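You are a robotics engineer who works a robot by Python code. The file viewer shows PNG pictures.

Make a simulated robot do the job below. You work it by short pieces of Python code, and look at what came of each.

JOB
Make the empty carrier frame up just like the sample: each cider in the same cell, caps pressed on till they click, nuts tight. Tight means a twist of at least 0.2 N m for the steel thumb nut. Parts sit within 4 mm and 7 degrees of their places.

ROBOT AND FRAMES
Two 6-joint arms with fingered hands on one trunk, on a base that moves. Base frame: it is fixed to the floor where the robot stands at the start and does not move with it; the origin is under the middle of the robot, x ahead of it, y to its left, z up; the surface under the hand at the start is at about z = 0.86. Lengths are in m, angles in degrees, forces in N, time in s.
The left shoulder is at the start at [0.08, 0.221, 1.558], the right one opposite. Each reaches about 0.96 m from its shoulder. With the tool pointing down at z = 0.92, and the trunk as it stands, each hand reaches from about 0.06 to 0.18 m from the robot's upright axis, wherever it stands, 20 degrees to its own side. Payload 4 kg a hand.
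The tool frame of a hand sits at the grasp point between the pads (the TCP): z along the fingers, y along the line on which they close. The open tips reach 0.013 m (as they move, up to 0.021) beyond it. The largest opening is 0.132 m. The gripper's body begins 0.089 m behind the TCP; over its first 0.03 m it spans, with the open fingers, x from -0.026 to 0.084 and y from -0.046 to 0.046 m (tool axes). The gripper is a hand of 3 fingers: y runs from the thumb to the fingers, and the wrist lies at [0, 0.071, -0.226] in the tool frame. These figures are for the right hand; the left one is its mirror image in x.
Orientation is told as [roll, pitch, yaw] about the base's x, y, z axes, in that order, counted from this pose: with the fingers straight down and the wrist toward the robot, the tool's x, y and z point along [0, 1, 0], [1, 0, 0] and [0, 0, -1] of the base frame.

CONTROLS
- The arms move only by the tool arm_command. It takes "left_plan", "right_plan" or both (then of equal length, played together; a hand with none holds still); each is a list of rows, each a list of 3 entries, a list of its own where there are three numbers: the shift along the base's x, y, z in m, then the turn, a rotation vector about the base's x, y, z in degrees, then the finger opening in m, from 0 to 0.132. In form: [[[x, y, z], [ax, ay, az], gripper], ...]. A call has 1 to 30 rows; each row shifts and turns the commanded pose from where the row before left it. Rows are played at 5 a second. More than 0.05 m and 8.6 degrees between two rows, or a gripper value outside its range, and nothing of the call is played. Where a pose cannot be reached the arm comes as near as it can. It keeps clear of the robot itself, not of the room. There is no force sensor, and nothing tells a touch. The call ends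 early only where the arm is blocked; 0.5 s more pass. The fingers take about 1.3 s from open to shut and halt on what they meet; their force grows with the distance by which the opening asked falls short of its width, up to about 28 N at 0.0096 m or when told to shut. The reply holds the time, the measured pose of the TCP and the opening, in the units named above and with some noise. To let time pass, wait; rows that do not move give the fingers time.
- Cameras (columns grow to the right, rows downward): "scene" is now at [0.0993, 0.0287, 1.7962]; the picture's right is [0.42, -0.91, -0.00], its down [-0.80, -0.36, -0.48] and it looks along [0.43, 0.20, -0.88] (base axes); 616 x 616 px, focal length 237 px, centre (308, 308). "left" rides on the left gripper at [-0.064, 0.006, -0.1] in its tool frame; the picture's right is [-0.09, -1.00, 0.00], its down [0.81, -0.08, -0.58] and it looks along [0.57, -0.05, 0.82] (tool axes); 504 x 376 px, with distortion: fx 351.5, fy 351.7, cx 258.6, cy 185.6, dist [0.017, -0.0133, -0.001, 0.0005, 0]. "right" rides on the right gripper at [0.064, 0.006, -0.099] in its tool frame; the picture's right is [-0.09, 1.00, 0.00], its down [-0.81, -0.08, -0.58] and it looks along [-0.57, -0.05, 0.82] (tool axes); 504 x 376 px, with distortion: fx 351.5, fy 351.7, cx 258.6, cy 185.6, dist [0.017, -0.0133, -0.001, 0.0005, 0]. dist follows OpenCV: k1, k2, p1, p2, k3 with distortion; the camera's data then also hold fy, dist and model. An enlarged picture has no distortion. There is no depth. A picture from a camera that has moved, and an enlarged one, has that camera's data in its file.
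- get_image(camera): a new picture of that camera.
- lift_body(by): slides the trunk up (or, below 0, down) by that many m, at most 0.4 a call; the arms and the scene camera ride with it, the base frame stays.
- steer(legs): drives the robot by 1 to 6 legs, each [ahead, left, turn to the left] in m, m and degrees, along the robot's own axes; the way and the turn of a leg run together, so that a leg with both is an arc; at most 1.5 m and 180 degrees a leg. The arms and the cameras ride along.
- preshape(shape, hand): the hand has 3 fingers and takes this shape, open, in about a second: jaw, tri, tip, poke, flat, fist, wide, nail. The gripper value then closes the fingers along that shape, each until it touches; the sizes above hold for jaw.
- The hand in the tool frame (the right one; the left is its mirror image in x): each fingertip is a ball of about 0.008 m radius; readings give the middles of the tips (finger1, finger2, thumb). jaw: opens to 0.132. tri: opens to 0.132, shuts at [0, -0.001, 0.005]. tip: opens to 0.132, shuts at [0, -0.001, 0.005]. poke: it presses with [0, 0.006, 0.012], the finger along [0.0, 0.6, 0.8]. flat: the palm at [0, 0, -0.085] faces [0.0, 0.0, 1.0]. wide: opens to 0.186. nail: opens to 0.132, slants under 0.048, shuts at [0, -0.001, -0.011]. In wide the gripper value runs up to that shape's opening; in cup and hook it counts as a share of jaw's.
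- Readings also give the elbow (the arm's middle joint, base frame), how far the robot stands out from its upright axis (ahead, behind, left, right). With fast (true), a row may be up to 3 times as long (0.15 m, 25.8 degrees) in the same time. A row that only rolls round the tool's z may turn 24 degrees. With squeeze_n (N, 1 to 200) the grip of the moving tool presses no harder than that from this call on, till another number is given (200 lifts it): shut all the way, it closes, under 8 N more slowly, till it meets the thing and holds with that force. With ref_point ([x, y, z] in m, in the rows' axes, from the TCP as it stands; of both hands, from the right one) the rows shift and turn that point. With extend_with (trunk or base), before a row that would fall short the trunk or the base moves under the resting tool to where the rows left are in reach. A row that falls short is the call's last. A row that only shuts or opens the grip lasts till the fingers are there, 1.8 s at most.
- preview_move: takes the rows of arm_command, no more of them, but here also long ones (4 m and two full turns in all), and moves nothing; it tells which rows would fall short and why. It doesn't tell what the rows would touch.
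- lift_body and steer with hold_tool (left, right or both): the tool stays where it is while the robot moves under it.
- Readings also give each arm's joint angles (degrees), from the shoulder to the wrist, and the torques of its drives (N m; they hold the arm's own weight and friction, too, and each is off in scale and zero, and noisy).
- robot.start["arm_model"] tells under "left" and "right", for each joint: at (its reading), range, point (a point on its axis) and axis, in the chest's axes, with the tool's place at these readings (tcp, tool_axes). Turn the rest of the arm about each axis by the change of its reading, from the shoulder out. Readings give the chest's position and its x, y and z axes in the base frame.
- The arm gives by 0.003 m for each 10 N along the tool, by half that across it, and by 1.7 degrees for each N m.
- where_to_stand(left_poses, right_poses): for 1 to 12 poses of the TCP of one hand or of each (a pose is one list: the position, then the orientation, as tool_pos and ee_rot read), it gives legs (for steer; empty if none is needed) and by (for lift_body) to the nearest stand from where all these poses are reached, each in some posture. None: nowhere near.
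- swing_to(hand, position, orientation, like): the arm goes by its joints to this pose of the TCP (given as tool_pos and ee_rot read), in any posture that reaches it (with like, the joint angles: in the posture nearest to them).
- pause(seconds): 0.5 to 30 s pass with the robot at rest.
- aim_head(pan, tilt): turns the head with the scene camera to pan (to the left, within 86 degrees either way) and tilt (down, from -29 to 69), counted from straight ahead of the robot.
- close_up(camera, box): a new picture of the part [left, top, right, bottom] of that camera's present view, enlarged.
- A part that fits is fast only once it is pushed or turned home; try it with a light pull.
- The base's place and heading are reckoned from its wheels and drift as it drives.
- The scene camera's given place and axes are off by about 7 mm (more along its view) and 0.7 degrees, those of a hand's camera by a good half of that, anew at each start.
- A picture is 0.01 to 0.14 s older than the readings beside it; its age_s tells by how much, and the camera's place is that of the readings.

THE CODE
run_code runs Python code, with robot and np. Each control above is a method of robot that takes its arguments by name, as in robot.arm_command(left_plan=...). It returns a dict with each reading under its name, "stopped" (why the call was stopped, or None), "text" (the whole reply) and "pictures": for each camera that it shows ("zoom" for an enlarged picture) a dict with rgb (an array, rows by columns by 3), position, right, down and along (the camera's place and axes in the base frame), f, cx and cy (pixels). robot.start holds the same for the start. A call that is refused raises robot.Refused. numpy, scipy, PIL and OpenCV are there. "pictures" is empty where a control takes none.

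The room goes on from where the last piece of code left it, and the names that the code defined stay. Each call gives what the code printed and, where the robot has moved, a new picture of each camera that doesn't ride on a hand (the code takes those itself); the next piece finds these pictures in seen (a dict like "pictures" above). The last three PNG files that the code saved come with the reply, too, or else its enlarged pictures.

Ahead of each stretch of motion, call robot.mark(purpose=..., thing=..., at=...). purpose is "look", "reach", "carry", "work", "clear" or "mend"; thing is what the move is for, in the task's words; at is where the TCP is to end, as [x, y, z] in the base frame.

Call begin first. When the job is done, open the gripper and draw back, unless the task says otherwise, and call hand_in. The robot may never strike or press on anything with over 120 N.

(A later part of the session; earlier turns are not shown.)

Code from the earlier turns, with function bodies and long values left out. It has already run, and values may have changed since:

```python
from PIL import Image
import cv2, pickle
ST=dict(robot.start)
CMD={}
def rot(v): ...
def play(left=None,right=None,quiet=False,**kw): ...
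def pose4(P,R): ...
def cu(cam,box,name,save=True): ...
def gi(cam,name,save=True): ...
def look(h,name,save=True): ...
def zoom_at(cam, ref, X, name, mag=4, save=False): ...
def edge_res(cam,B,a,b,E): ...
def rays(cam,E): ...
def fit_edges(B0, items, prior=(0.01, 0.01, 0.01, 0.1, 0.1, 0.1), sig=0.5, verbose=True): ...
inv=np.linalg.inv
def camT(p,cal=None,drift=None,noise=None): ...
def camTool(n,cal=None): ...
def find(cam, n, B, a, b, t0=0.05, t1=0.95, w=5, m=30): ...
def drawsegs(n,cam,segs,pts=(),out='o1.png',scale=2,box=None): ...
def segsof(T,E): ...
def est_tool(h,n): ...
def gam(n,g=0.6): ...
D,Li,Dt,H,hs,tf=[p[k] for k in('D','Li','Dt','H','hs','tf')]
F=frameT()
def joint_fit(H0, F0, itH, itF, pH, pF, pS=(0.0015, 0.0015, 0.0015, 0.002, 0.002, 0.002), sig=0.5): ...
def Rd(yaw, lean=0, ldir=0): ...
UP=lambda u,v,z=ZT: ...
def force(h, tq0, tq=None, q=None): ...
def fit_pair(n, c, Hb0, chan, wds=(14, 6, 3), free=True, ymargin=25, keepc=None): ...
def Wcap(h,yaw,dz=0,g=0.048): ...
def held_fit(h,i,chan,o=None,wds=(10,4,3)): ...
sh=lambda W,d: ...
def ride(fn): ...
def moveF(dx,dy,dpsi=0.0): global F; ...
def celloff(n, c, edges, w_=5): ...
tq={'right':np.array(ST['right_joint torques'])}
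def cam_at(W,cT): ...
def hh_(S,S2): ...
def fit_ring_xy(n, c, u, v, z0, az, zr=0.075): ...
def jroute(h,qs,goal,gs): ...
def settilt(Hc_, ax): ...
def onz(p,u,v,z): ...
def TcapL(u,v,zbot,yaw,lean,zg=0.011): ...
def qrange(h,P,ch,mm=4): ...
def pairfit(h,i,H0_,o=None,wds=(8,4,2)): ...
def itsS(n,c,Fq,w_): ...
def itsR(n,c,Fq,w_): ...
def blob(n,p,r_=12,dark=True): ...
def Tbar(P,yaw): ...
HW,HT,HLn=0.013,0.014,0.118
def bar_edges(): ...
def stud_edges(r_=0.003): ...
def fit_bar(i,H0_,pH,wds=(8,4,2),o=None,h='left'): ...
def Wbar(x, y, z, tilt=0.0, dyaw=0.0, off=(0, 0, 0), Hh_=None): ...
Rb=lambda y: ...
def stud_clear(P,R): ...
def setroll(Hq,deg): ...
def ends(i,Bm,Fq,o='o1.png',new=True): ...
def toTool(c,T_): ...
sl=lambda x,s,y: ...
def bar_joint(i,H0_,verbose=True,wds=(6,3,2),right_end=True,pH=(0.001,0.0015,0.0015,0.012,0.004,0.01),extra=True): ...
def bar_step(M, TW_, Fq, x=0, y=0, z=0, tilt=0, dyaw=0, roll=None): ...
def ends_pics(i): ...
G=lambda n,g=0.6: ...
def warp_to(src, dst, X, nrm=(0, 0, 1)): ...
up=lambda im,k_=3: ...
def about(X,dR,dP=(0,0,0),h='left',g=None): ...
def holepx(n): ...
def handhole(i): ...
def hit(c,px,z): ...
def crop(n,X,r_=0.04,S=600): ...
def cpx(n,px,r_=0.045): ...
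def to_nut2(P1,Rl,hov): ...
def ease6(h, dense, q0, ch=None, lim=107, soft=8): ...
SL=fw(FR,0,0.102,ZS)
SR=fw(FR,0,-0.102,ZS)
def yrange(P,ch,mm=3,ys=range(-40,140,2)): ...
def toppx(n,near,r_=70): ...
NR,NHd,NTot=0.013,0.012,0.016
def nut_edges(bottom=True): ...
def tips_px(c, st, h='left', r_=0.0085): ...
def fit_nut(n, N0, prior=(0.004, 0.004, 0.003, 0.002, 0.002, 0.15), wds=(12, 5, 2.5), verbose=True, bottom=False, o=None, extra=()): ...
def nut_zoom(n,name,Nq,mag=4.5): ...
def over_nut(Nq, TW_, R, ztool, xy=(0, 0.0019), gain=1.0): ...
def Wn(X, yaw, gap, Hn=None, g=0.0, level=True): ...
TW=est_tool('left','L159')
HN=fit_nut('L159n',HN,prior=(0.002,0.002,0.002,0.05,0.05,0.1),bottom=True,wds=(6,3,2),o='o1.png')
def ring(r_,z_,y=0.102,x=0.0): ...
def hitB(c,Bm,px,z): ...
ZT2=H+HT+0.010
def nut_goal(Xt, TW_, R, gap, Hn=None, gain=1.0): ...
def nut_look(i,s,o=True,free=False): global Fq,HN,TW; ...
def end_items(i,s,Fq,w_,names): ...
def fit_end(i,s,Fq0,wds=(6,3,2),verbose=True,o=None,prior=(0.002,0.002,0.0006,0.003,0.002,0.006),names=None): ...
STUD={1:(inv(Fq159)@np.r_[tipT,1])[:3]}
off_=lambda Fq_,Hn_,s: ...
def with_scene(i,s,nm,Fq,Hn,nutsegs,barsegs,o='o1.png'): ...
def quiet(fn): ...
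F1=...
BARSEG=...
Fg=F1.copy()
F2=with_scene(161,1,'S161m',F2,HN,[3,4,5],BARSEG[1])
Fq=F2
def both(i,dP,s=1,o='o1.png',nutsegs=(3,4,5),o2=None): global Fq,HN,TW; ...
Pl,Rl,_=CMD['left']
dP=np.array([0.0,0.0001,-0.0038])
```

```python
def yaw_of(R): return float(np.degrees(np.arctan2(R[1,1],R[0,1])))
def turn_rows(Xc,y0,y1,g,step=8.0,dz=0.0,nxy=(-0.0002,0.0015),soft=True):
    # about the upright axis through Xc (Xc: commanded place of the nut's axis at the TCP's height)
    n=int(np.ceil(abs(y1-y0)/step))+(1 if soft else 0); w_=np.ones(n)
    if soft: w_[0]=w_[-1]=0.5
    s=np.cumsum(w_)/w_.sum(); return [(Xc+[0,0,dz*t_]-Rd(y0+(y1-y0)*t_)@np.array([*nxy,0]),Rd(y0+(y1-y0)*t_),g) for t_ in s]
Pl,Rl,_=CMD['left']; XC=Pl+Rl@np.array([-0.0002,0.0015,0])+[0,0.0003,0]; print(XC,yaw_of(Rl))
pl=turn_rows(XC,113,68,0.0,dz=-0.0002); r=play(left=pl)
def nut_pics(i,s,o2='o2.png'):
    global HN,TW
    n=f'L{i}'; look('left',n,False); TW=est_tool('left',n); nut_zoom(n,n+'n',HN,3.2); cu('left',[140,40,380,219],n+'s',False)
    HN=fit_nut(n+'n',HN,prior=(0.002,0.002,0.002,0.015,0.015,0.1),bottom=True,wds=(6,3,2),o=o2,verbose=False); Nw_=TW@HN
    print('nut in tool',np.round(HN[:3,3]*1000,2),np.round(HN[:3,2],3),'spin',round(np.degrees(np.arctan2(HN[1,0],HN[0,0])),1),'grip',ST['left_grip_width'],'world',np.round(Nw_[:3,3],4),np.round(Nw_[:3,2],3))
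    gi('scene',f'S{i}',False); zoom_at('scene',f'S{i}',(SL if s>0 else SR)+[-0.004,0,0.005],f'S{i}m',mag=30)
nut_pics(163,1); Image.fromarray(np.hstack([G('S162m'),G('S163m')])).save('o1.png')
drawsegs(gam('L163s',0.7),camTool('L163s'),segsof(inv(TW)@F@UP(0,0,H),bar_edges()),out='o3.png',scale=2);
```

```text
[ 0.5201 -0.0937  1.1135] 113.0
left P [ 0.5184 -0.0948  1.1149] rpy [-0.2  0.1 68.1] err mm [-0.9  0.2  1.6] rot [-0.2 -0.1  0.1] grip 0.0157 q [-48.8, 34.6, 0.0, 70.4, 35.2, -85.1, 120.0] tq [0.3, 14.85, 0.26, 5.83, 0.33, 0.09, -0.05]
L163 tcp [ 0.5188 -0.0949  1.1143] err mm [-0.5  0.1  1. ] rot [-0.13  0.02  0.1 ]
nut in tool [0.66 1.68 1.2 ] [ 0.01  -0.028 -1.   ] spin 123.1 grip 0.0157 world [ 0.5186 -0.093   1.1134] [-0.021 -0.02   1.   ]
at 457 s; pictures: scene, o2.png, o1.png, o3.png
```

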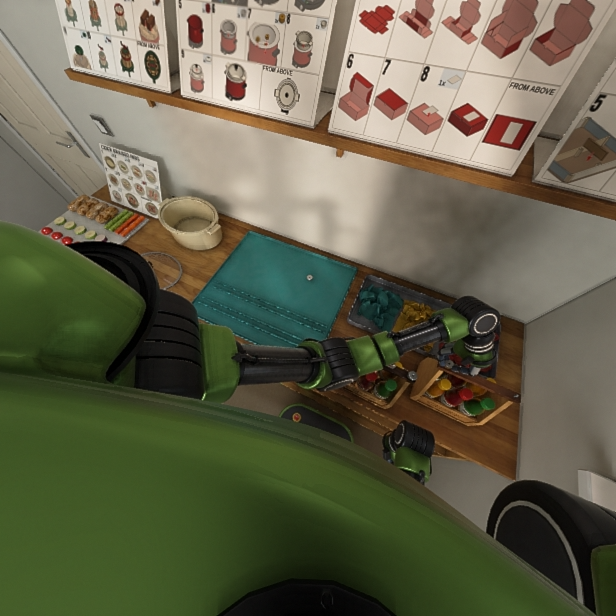

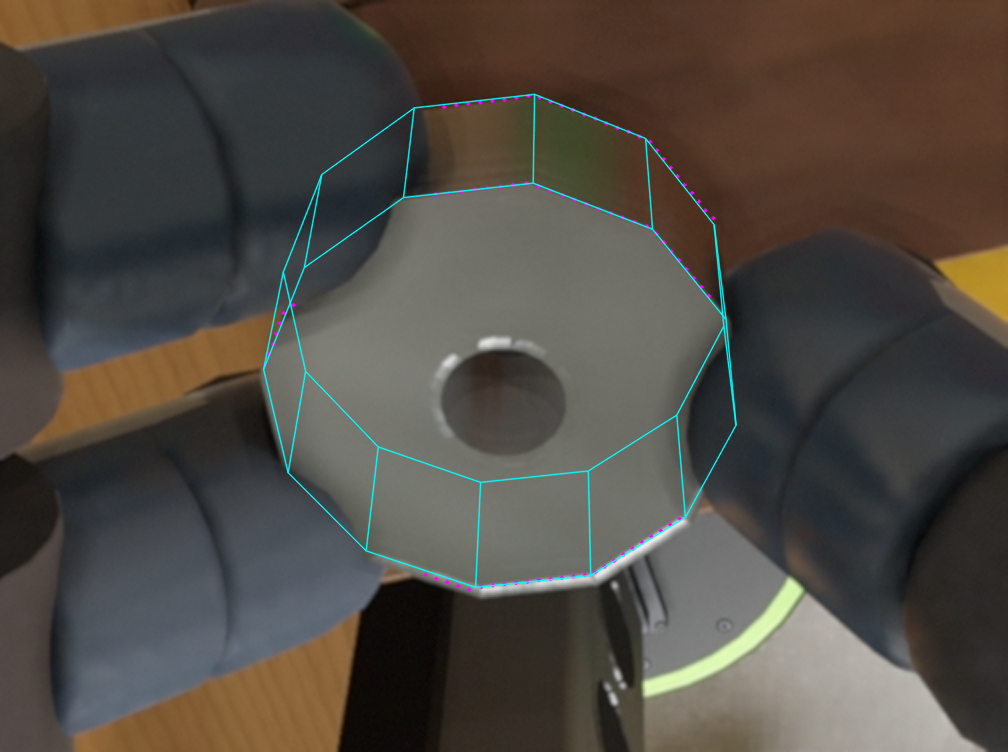

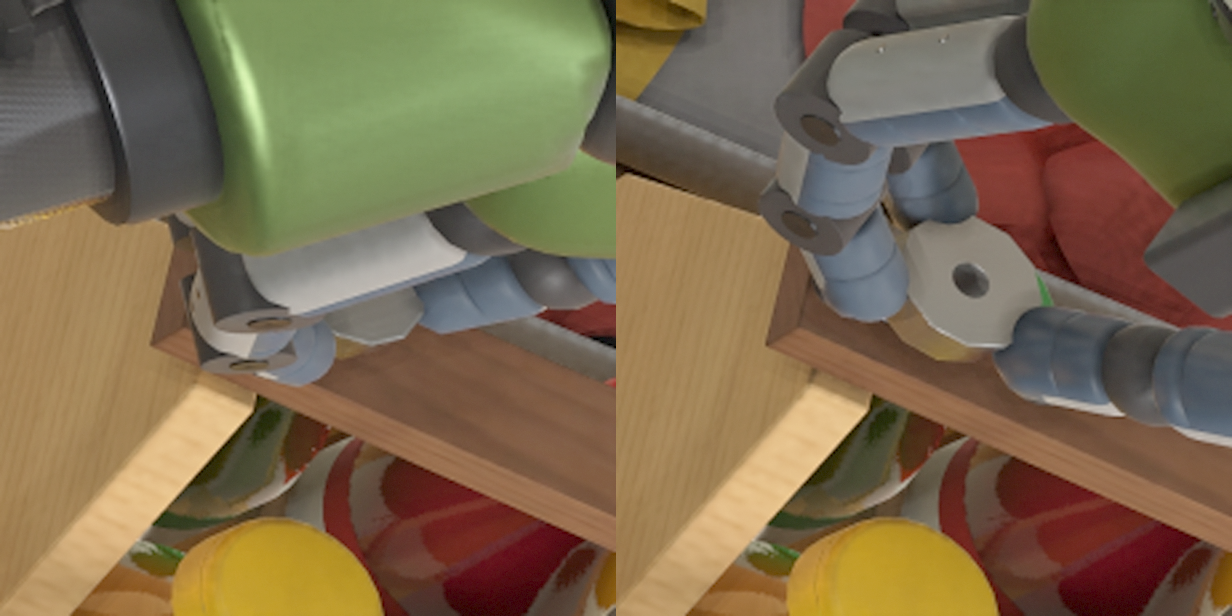

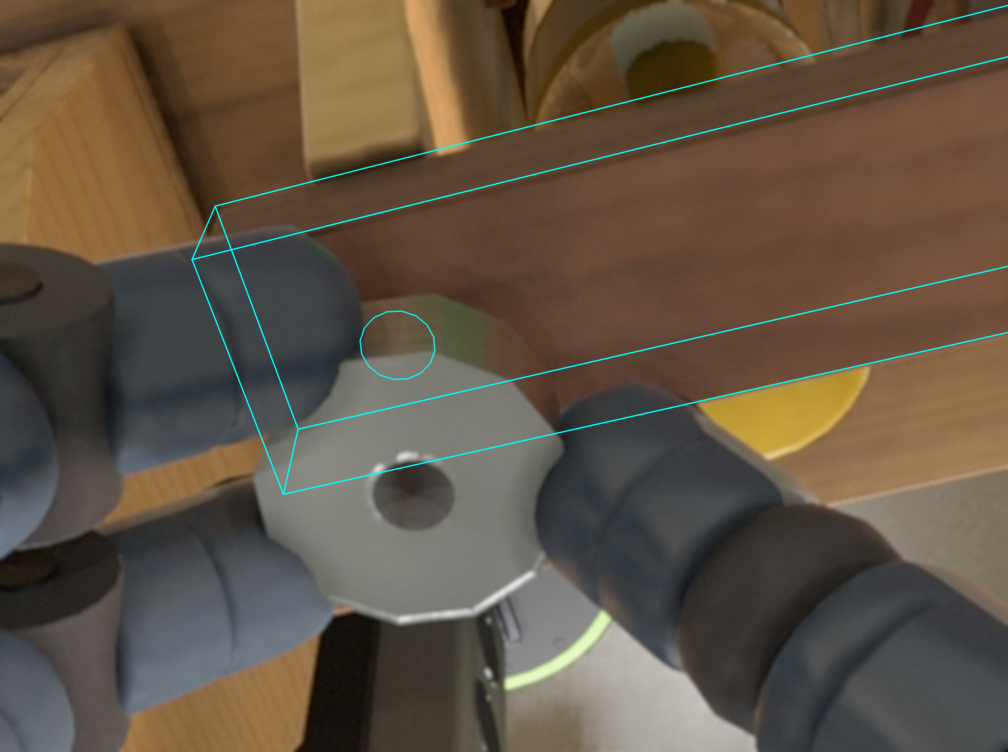

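```python
def nut_scene(nm,s,Nw0,Fw0=None,edges=None,barsegs=None,o=None,wds=(8,4,2.5),verbose=True):
    # nut's top and the bar in the scene zoom; the nut's place along the ray is left to the caller
    c=camT(nm); Fw=F if Fw0 is None else Fw0; F0_=Fw; Nw_=Nw0; E=nut_edges()
    for w_ in wds:
        itF=[find(c,nm,Fw,a,b,0,1,w_) for a,b in (barsegs or BARSEG[s])]; Fw=fit_edges(F0_,itF,prior=(0.003,0.003,1e-5,1e-4,1e-4,0.01),verbose=False)
        it=[find(c,nm,Nw_,*E[j],0.1,0.9,w_,m=10) for j in (edges or range(12))]; Nw_=fit_edges(Nw0,it,prior=(0.003,0.003,1e-5,1e-4,1e-4,0.1),verbose=False)
    res=[round(float(np.median(np.abs(edge_res(c,Nw_,a,b,rays(c,E_))))),1) for _,a,b,E_ in it]
    oc=(inv(Fw)@np.r_[c['position'],1])[:3]; p=(inv(Fw)@Nw_)[:3,3]; d=(p-oc)/np.linalg.norm(p-oc); hz=d[:2]/np.linalg.norm(d[:2]); t_=((STUD[s][:2]-p[:2])@hz)/np.linalg.norm(d[:2]); q=p+t_*d
    side=(q[:2]-STUD[s][:2])@np.array([-hz[1],hz[0]]); hgt=q[2]-H-HT-NTot; spin=np.degrees(np.arctan2(*(inv(Fw)@Nw_)[1::-1,0]))
    if verbose: print(nm,'off the axis sideways %.2f mm; gap to the bar if on the axis %.2f mm; spin %.1f'%(side*1000,hgt*1000,spin),'res',res,'bar shift',np.round(((inv(F)@Fw)@[0,s*0.102,H,1])[:2]*1000-[0,s*102],1),round(np.degrees((inv(F)@Fw)[1,0]),2))
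    if o: drawsegs(gam(nm,0.6),c,segsof(Fw@UP(0,0,H),bar_edges())+segsof(Nw_,E[:12]),pts=np.vstack([e[3] for e in it+itF]),out=o,scale=2)
    return Nw_,Fw,hgt
HN=fit_nut('L162n',HN,prior=(0.002,0.002,0.002,0.015,0.015,0.1),bottom=True,wds=(6,3,2),verbose=False); print(HN[:3,3])
def upright(Nw_): Q=Nw_.copy(); Q[:3,:3]=rot([0,0,np.degrees(np.arctan2(Nw_[1,0],Nw_[0,0]))]); return Q
for i in(160,161,162): nut_scene(f'S{i}m',1,upright(est_tool('left',f'L{i}')@HN),edges=[3,4,5])
B2=[BARSEG[1][0],BARSEG[1][1],((-HW*0.85,HLn,H),(HW*0.3,HLn,H))]
Nw,Fw,hg=nut_scene('S163m',1,upright(TW@HN),barsegs=B2,o='o1.png')
```

```text
[-0.0002  0.0015 -0.0006]
S160m off the axis sideways 1.19 mm; gap to the bar if on the axis 12.46 mm; spin 85.2 res [0.2, 0.2, 0.0] bar shift [ 1.  -0.8] -0.55
S161m off the axis sideways -0.57 mm; gap to the bar if on the axis 10.45 mm; spin 84.8 res [0.2, 0.2, 0.0] bar shift [ 1.  -0.7] -0.63
S162m off the axis sideways -0.92 mm; gap to the bar if on the axis 10.01 mm; spin 84.5 res [0.2, 0.2, 0.0] bar shift [ 0.9 -0.8] -0.54
S163m off the axis sideways -1.53 mm; gap to the bar if on the axis 9.61 mm; spin 38.0 res [0.4, 0.5, 1.4, 0.6, 1.0, 0.2, 1.5, 1.3, 0.2, 0.3, 0.5, 1.0] bar shift [ 0.9 -0.7] -0.37
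at 457 s; pictures: o1.png
```

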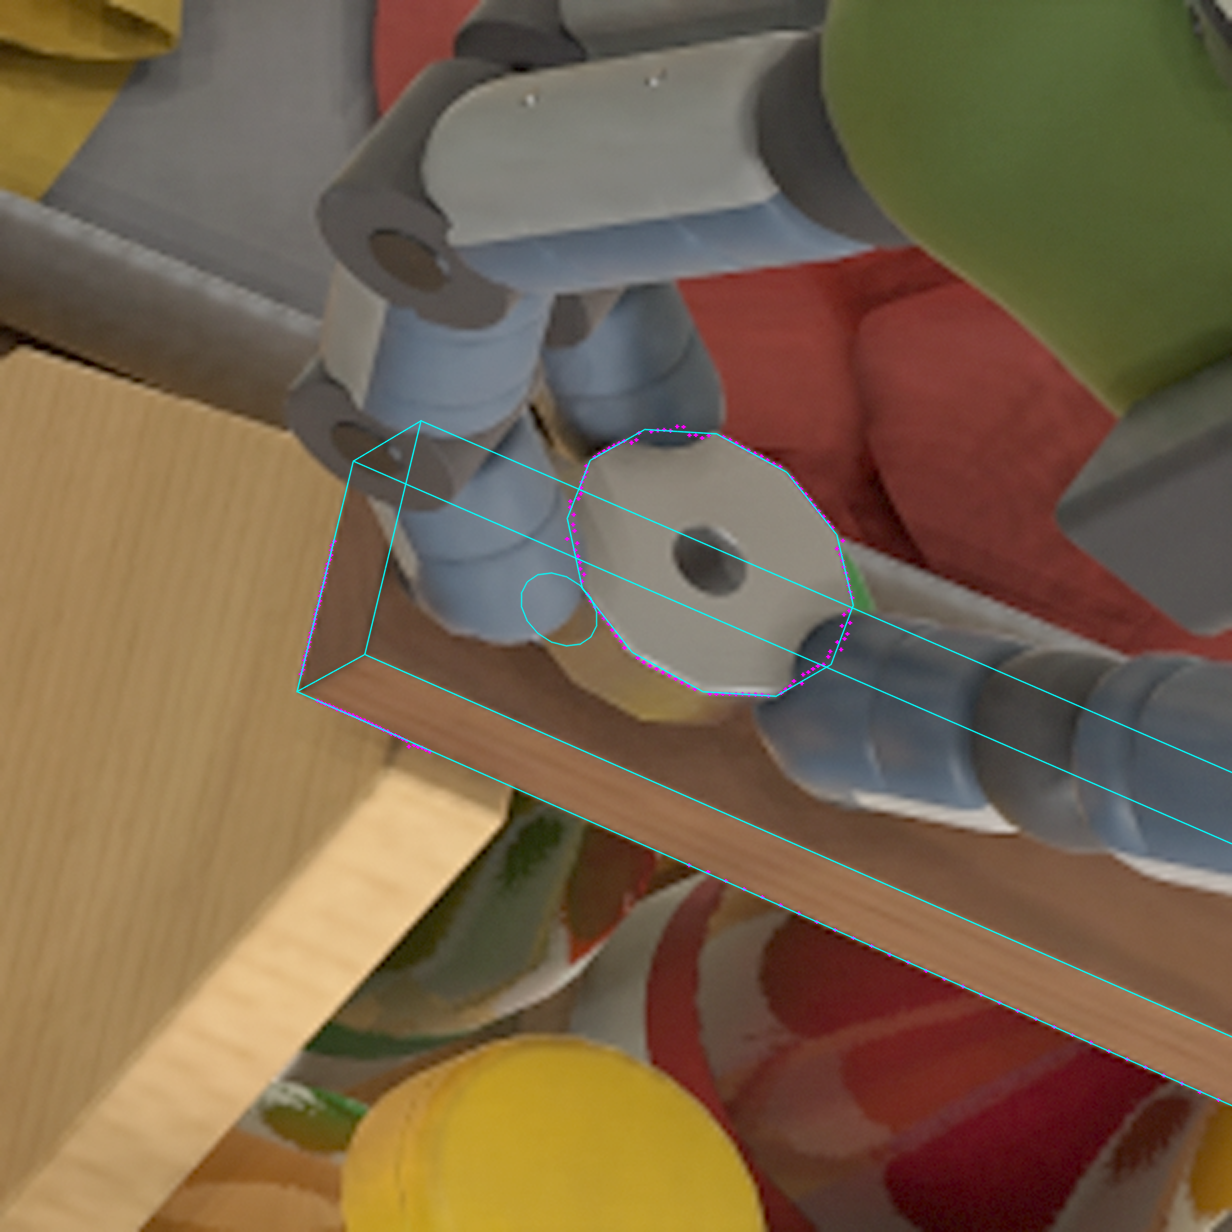

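```python
cu('left',[180,70,260,130],'L163k',False); ck=camTool('L163k')
def joint2(i,s,Hn,F0_,itF_fn,nutsegs,barsegs,o='o1.png'):
    nm=f'S{i}m'; TW_=est_tool('left',f'L{i}'); cs=toTool(camT(nm),TW_); O=np.eye(4); E=nut_edges(); F1=F0_
    for w_ in(9,4,2.5):
        itH=[find(cs,nm,O@Hn,*E[j],0.1,0.9,w_,m=10) for j in nutsegs]; itF=itF_fn(F1)+[find(cs,nm,O@F1,a,b,0,1,w_) for a,b in barsegs]
        f_=lambda:joint_fit(Hn,F0_,itH,itF,(5e-5,5e-5,1e-4,1e-3,1e-3,0.02),(0.002,0.002,0.0015,0.003,0.002,0.006)); H1,F1,O=f_() if w_==2.5 else quiet(f_)
    drawsegs(gam(nm,0.6),cs,segsof(O@F1@UP(0,0,H),bar_edges())+segsof(O@H1,E),pts=np.vstack([e[3] for e in itH+itF if e[0]['cam']=='scene']),out=o,scale=2); print('both',off_(F1,H1,s)); return F1
F0_=inv(TW)@F@pose4([0,0,0],rot([0,0,-0.3]))
cS=camTool('L163s'); fn=lambda F1:[find(cS,'L163s',F1,(HW,0.116,H),(HW,0.108,H),0,1,3,m=10),find(cS,'L163s',F1,(HW,0.09,H),(HW,0.03,H),0,1,3),find(cS,'L163s',F1,(-HW,0.066,H+HT),(-HW,0.04,H+HT),0,1,3)]
F3=joint2(163,1,HN,F0_,fn,[1,2,3,4,5,6,7,8,9,10,11,0][:0]+[j for j in range(12) if j not in ()],B2,o='o1.png')
drawsegs(gam('L163k',0.7),ck,segsof(F3@UP(0,0,H),bar_edges()),out='o2.png',scale=2);
```

```text
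H [-0.   0.  -0.1] [ 0.01 -0.01  0.31] F [-1.2 -0.3 -0.6] [ 0.16  0.04 -0.23] S [ 6.6 -1.4 -4.1] [ 0.01 -0.83  0.21]
res [0.68, 0.7, 1.6, 0.21, 0.4, 0.19, 1.22, 1.63, 0.4, 0.1, 0.15, 1.14, 1.53, 1.68, 1.09, 0.24, 0.18, 0.16]
sd rel mm [0.16 0.17 0.35]
both [-0.64 -0.56  1.06]
at 457 s; pictures: o1.png, o2.png
```

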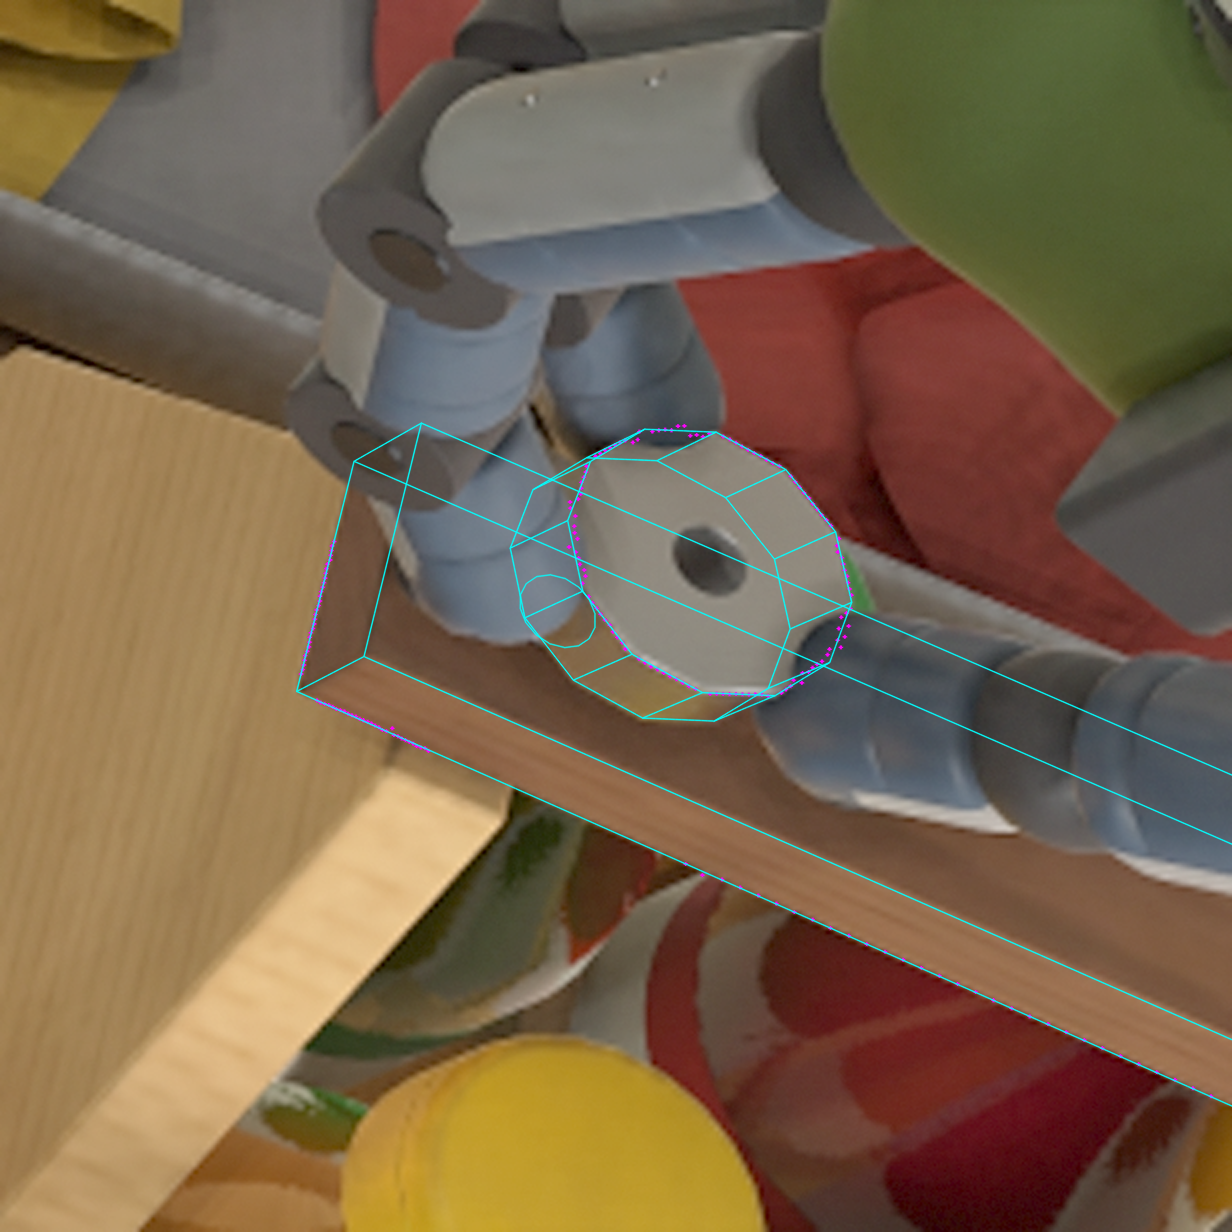

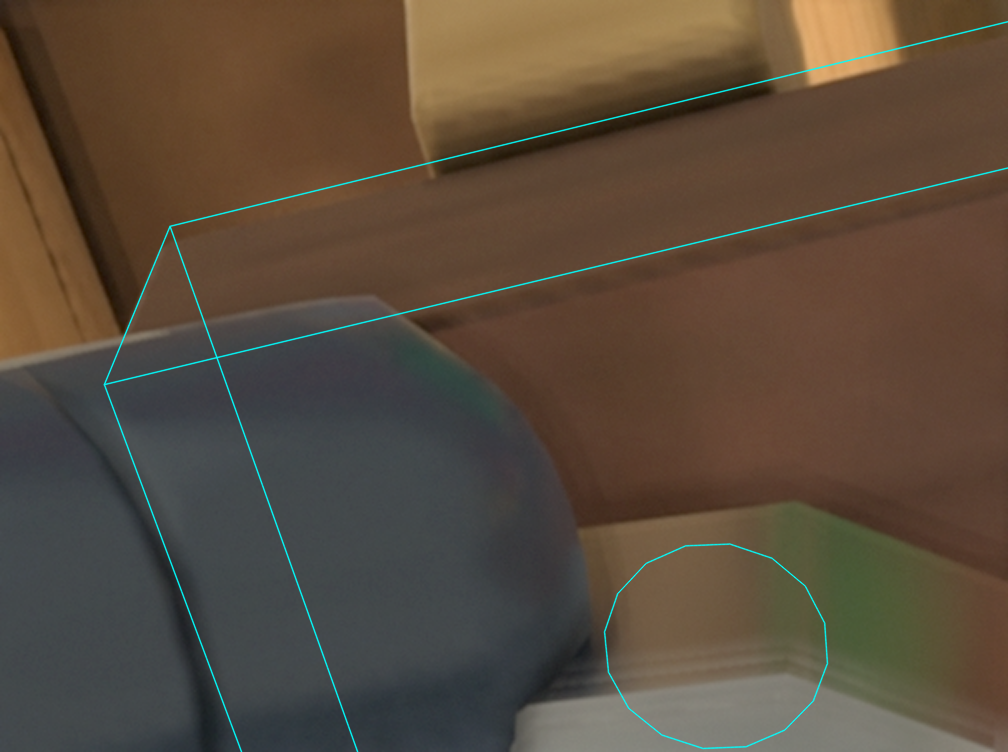

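```python
Fg=F3@pose4([-0.0006,0,0],np.eye(3)); 
def fn(F1): return [find(ck,'L163k',F1,(HW,0.117,H),(HW,0.109,H),0,1,5,m=14),find(ck,'L163k',F1,(HW,0.096,H),(HW,0.092,H),0,1,5,m=10),find(ck,'L163k',F1,(HW,HLn,H+0.002),(HW,HLn,H+0.008),0,1,5,m=12),find(cS,'L163s',F1,(HW,0.085,H),(HW,0.03,H),0,1,3),find(cS,'L163s',F1,(-HW,0.066,H+HT),(-HW,0.04,H+HT),0,1,4)]
HN3=fit_nut('L163n',HN,prior=(0.002,0.002,0.0003,0.005,0.005,0.1),bottom=True,wds=(2,1.5),o='o3.png'); print(HN3[:3,3])
cs=toTool(camT('S163m'),TW); js=[j for j,(a,b) in enumerate(nut_edges()[:12]) if min(np.linalg.norm((HN3@np.r_[(np.array(a)+b)/2,1])[:2]-np.array(t_)[:2]) for t_ in ST['left_fingertips'])>0.0095]; print(js)
F3=joint2(163,1,HN3,Fg,fn,js,B2,o='o1.png')
drawsegs(gam('L163k',0.7),ck,segsof(F3@UP(0,0,H),bar_edges()),out='o2.png',scale=2);
```

```text
shift mm [0.  0.1 0.1] turn [ 0.92  0.34 -0.29] sd [0.  0.  0.1] [0.11 0.2  0.28] res px [0.12, 0.32, 0.15, 0.73, 0.03, 0.01, 0.01, 0.28, 0.01, 0.27]
[-0.0001  0.0016 -0.0007]
[4, 5, 8, 9, 10]
H [-0.1  0.  -1. ] [ 0.01  0.01 -0.68] F [ 0.   1.8 -1.1] [0.3  0.09 0.23] S [ 8.3 -1.7 -2.4] [-0.02 -1.29  0.13]
res [0.5, 0.23, 0.43, 0.13, 0.16, 0.35, 0.63, 0.17, 0.41, 1.17, 0.24, 0.22, 0.1]
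sd rel mm [0.22 0.24 0.58]
both [-0.31 -0.86  0.86]
at 457 s; pictures: o3.png, o1.png, o2.png
```

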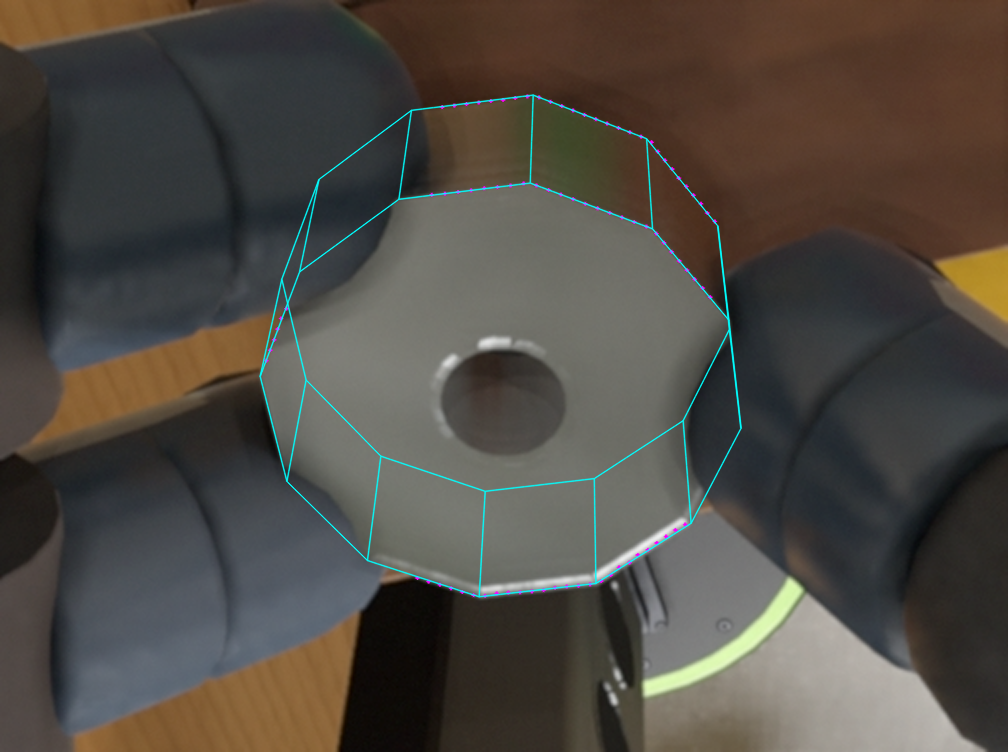

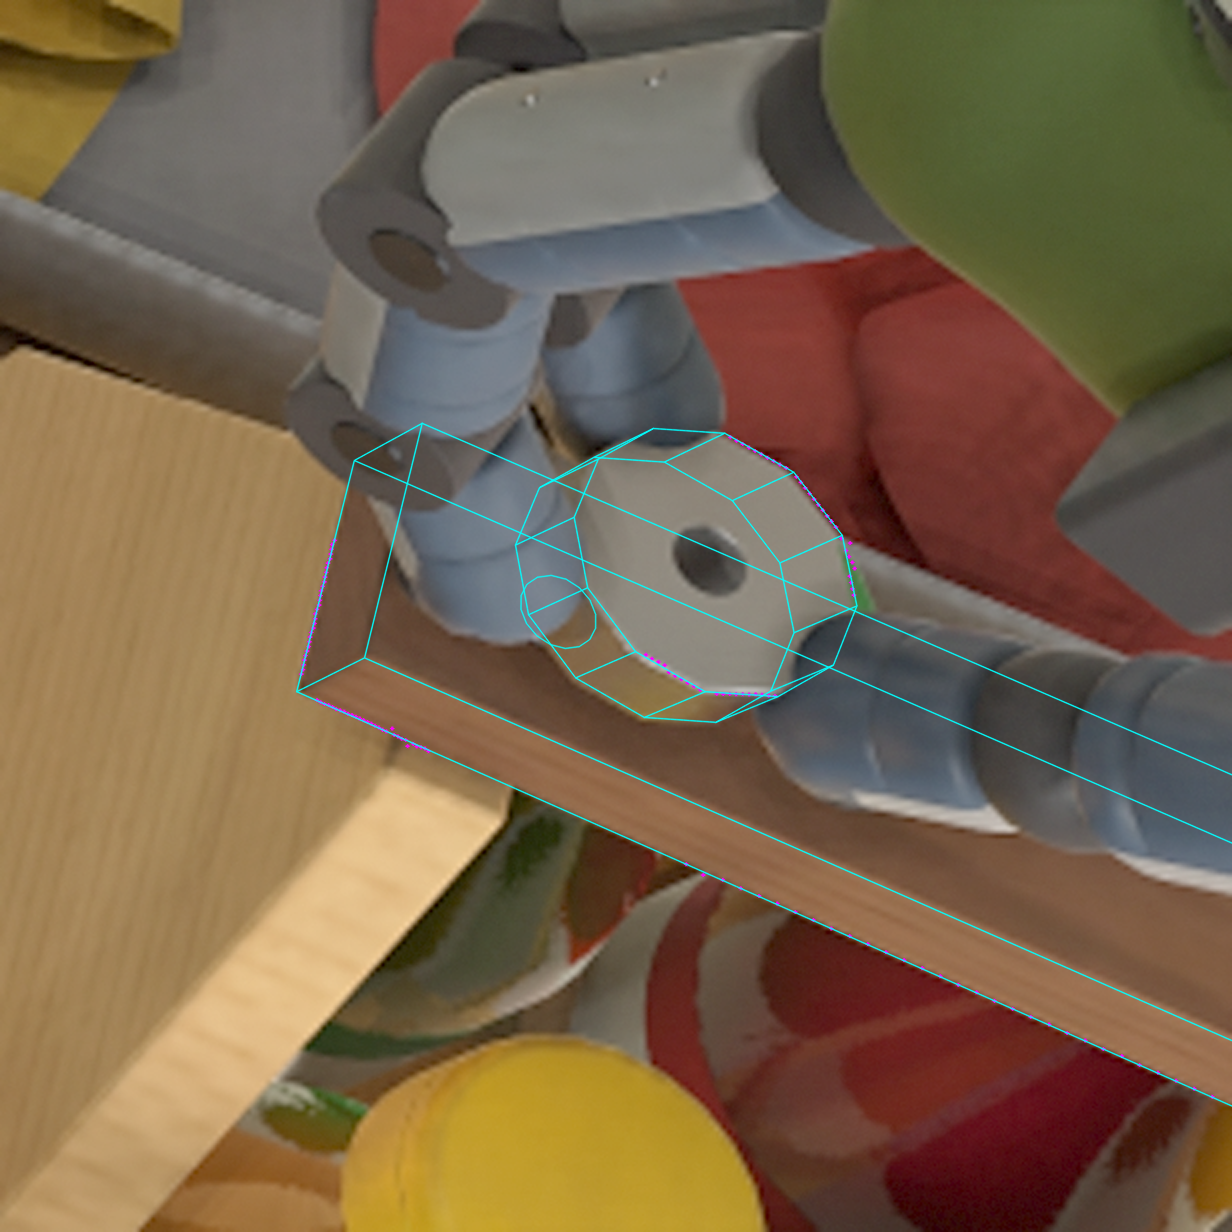

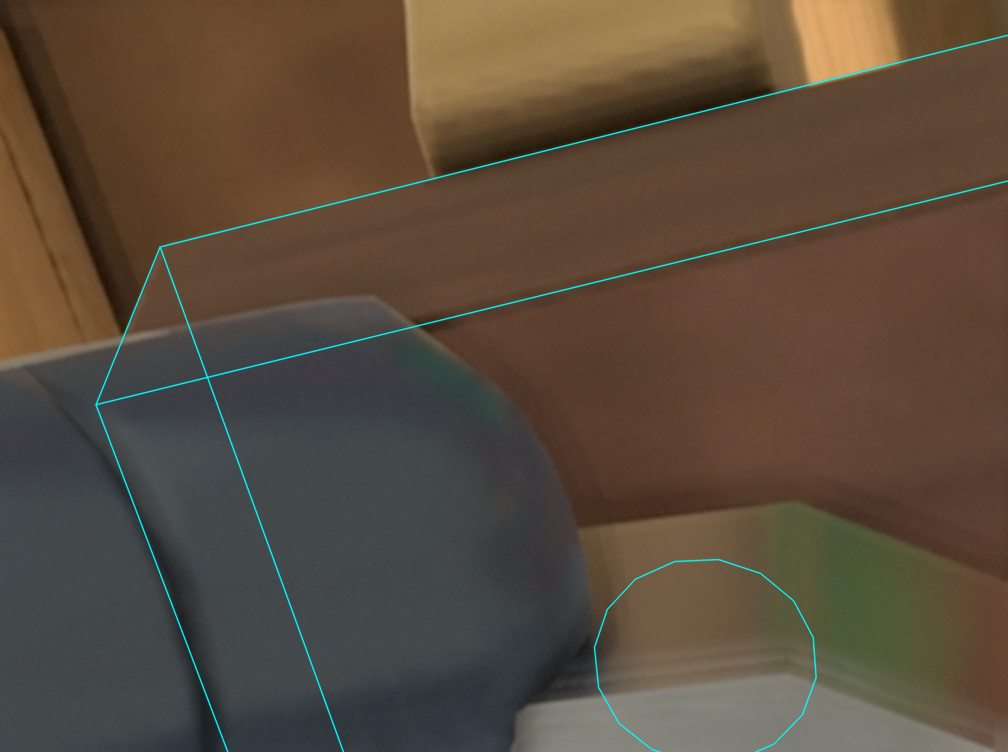

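```python
HN=HN3; Pl,Rl,_=CMD['left']; tq['left']=np.array(ST['left_joint torques']); dP=np.array([0.0007,0.0010,0.0])
r=play(left=[(Pl+dP*0.5,Rl,0.0),(Pl+dP,Rl,0.0)],quiet=True)
def again(i,F0_,js,s=1,o='o1.png'):
    global HN,TW
    n=f'L{i}'; look('left',n,False); TW=est_tool('left',n); nut_zoom(n,n+'n',HN,3.2); cu('left',[140,40,380,219],n+'s',False); cu('left',[180,70,260,130],n+'k',False)
    HN=fit_nut(n+'n',HN,prior=(0.002,0.002,0.001,0.008,0.008,0.1),bottom=True,wds=(4,2,1.5),o='o3.png',verbose=False); print('nut in tool',np.round(HN[:3,3]*1000,2),np.round(HN[:3,2],3),'grip',ST['left_grip_width'])
    gi('scene',f'S{i}',False); zoom_at('scene',f'S{i}',SL+[-0.004,0,0.005],f'S{i}m',mag=30); ck=camTool(n+'k'); cS=camTool(n+'s')
    fn=lambda F1:[find(ck,n+'k',F1,(HW,0.117,H),(HW,0.109,H),0,1,8,m=14),find(ck,n+'k',F1,(HW,0.096,H),(HW,0.092,H),0,1,8,m=10),find(ck,n+'k',F1,(HW,HLn,H+0.002),(HW,HLn,H+0.007),0,1,8,m=12),find(cS,n+'s',F1,(HW,0.085,H),(HW,0.03,H),0,1,4),find(cS,n+'s',F1,(-HW,0.066,H+HT),(-HW,0.04,H+HT),0,1,4)]
    F1=joint2(i,s,HN,F0_,fn,js,B2,o=o); drawsegs(gam(n+'k',0.7),ck,segsof(F1@UP(0,0,H),bar_edges()),out='o2.png',scale=1.5); print('force',force('left',tq['left'])); return F1
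F4=again(164,F3@pose4([-0.0005,-0.0007,0],np.eye(3)),js)
for i in(163,164): nut_scene(f'S{i}m',1,upright(est_tool('left',f'L{i}')@HN),barsegs=B2,edges=js)
```

```text
L164 tcp [ 0.5187 -0.0938  1.1156] err mm [-1.3  0.2  2.3] rot [-0.21  0.06  0.07]
nut in tool [-0.15  1.58 -0.67] [ 0.001 -0.016 -1.   ] grip 0.0157
H [-0.2  0.  -1. ] [ 0.01  0.01 -0.87] F [ 0.2  0.8 -0.2] [0.18 0.1  0.08] S [ 6.2 -2.1 -2.4] [-0.01 -0.95  0.18]
res [0.63, 0.19, 0.78, 0.17, 0.15, 0.2, 0.8, 0.17, 0.41, 1.09, 0.22, 0.22, 0.13]
sd rel mm [0.25 0.24 0.61]
both [-0.31 -0.45  0.74]
force [-0.8 -1.2  0.5]
S163m off the axis sideways -1.56 mm; gap to the bar if on the axis 9.62 mm; spin 39.8 res [1.0, 0.1, 0.2, 0.3, 0.6] bar shift [ 0.9 -0.7] -0.37
S164m off the axis sideways -1.05 mm; gap to the bar if on the axis 9.40 mm; spin 38.8 res [1.0, 0.2, 0.2, 0.2, 0.4] bar shift [ 0.9 -0.8] -0.37
at 458 s; pictures: scene, o3.png, o1.png, o2.png
```

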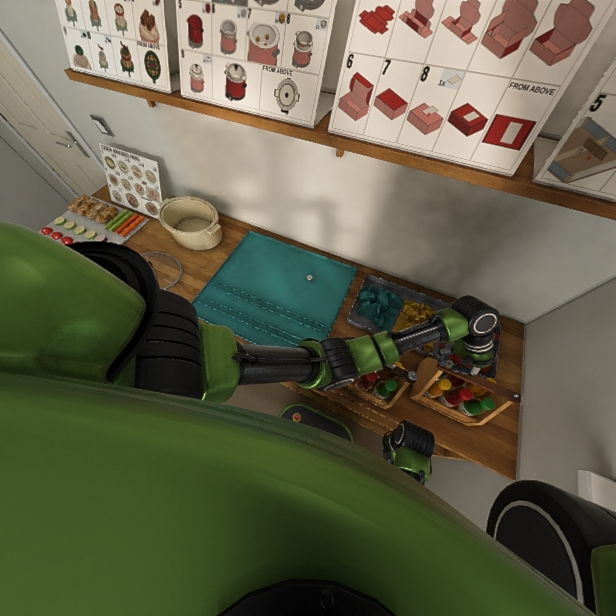

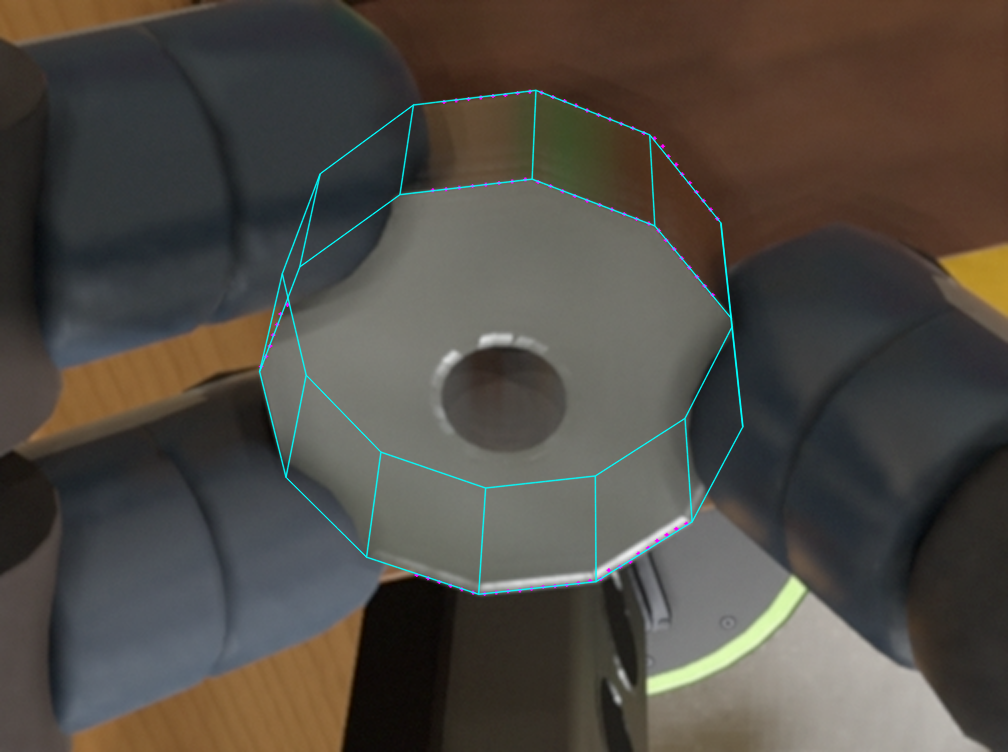

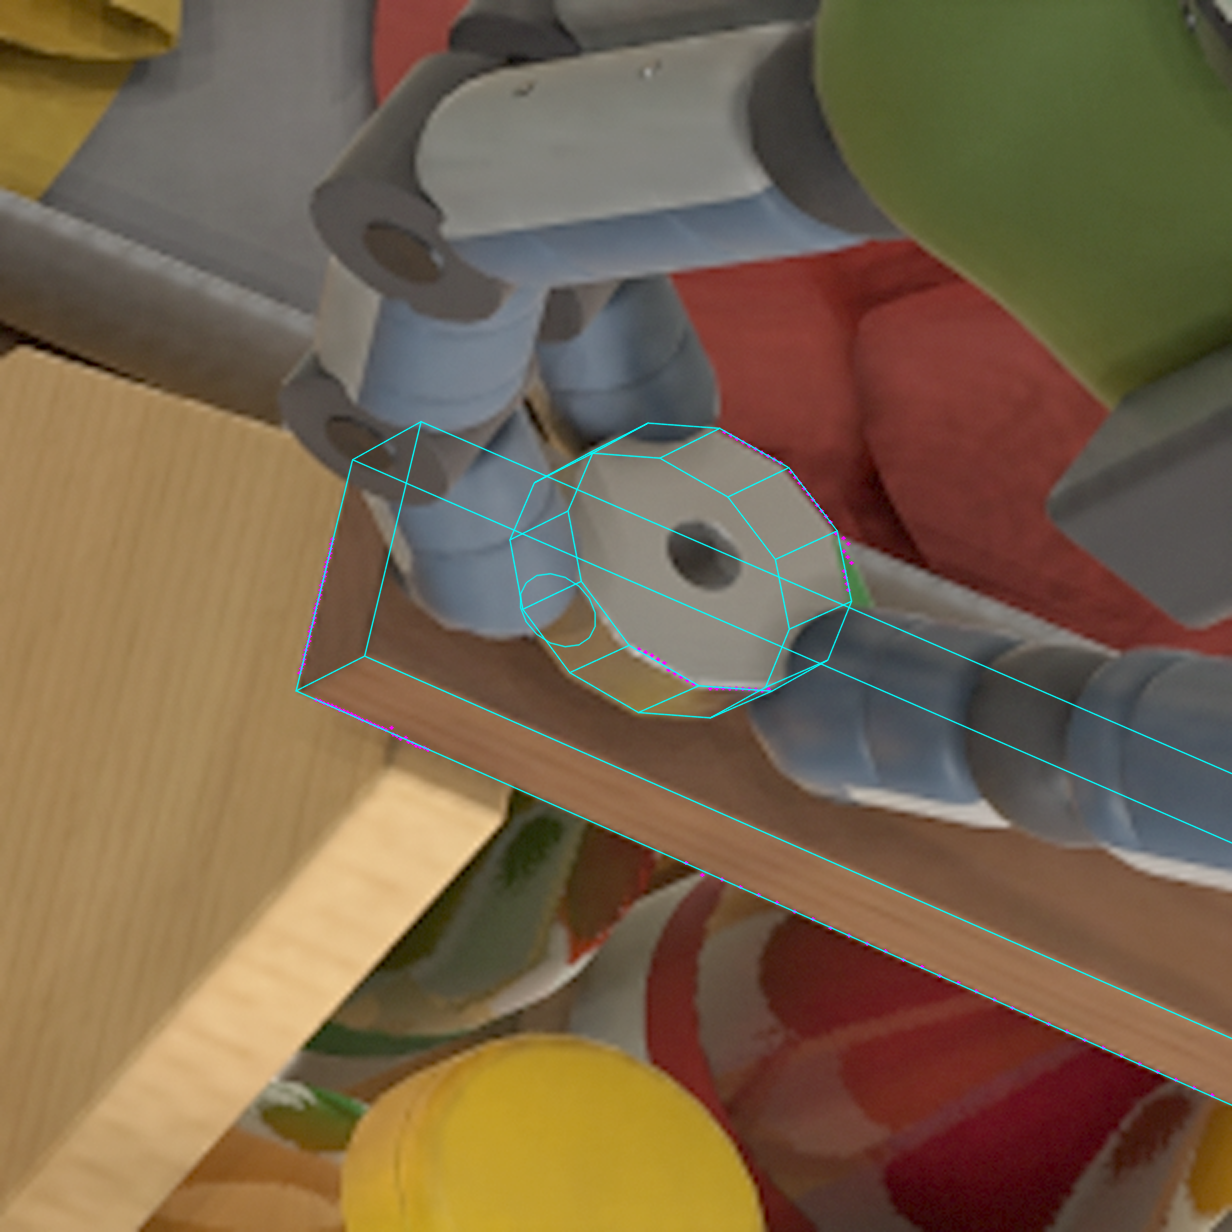

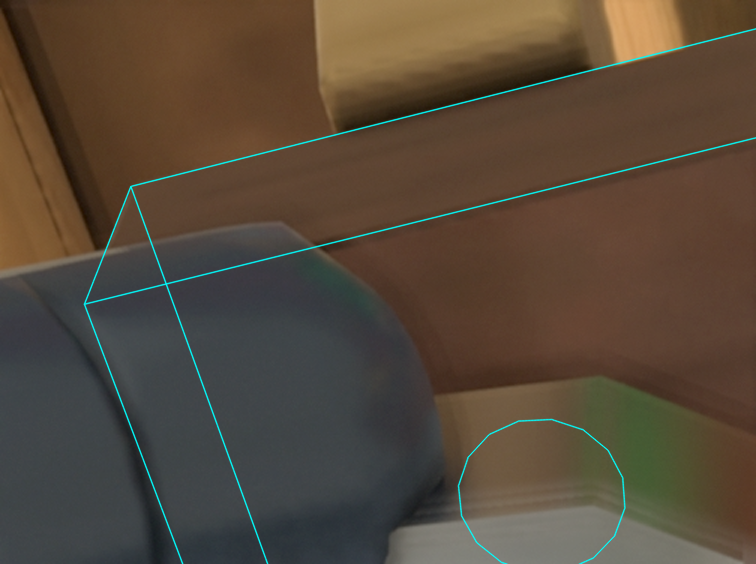

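```python
c=camT('S153l'); Fw=F
for w_ in(8,4,2.5):
    itF=[find(c,'S153l',Fw,a,b,0,1,w_) for a,b in [((-HW,0.116,H),(-HW,0.108,H)),((-HW,0.094,H),(-HW,0.088,H)),((HW,0.085,H+HT),(HW,0.05,H+HT)),((-HW*0.85,HLn,H),(HW*0.8,HLn,H))]]; Fw=fit_edges(F,itF,prior=(0.003,0.003,1e-5,1e-4,1e-4,0.01),verbose=w_==2.5)
Fw153=Fw
a=drawsegs(gam('S153l',0.7),c,segsof(Fw,ring(0.003,ZT2-0.0012,STUD[1][1],STUD[1][0])+ring(0.003,H+HT,STUD[1][1],STUD[1][0])),out='o1.png',scale=10,box=(250,250,330,330))
b=cv2.resize(G('S153l',0.7)[250:330,250:330],(800,800),interpolation=cv2.INTER_CUBIC); Image.fromarray(np.hstack([b,a])).save('o1.png')
c=camTool('L154'); Fq4=inv(est_tool('left','L154'))@F; F0_=Fq4
for w_ in(3,2):
    it=[find(c,'L154',Fq4,(s*HW,0.116,H+HT),(s*HW,0.03,H+HT),0,1,w_) for s in(1,-1)]+[find(c,'L154',Fq4,(-HW,HLn,H),(HW,HLn,H),0.1,0.9,w_)]; Fq4=fit_edges(F0_,it,prior=(0.002,0.002,0.0005,0.003,0.003,0.01))
a=drawsegs(gam('L154',0.7),c,segsof(Fq4,ring(0.003,ZT2-0.0012,STUD[1][1],STUD[1][0]))+segsof(Fq4@UP(0,0,H),bar_edges()[:12]),out='o2.png',scale=10,box=(213,50,295,132))
b=cv2.resize(G('L154',0.7)[50:132,213:295],(820,820),interpolation=cv2.INTER_CUBIC); Image.fromarray(np.hstack([b,a])).save('o2.png')
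```

```text
shift mm [-1.1 -0.5 -0. ] turn [ 0.   -0.   -1.06] sd [0.2 0.1 0. ] [0.01 0.01 0.1 ] res px [0.18, 2.12, 0.34, 0.37]
shift mm [-0.3 -0.5  1.3] turn [ 0.1   0.   -0.51] sd [0.7 0.8 0.9] [0.19 0.16 0.19] res px [0.32, 0.5, 0.1]
shift mm [-0.3 -0.9  1.2] turn [ 0.1   0.   -0.56] sd [0.7 0.8 0.9] [0.2  0.16 0.19] res px [0.33, 0.51, 0.08]
at 458 s; pictures: o1.png, o2.png
```

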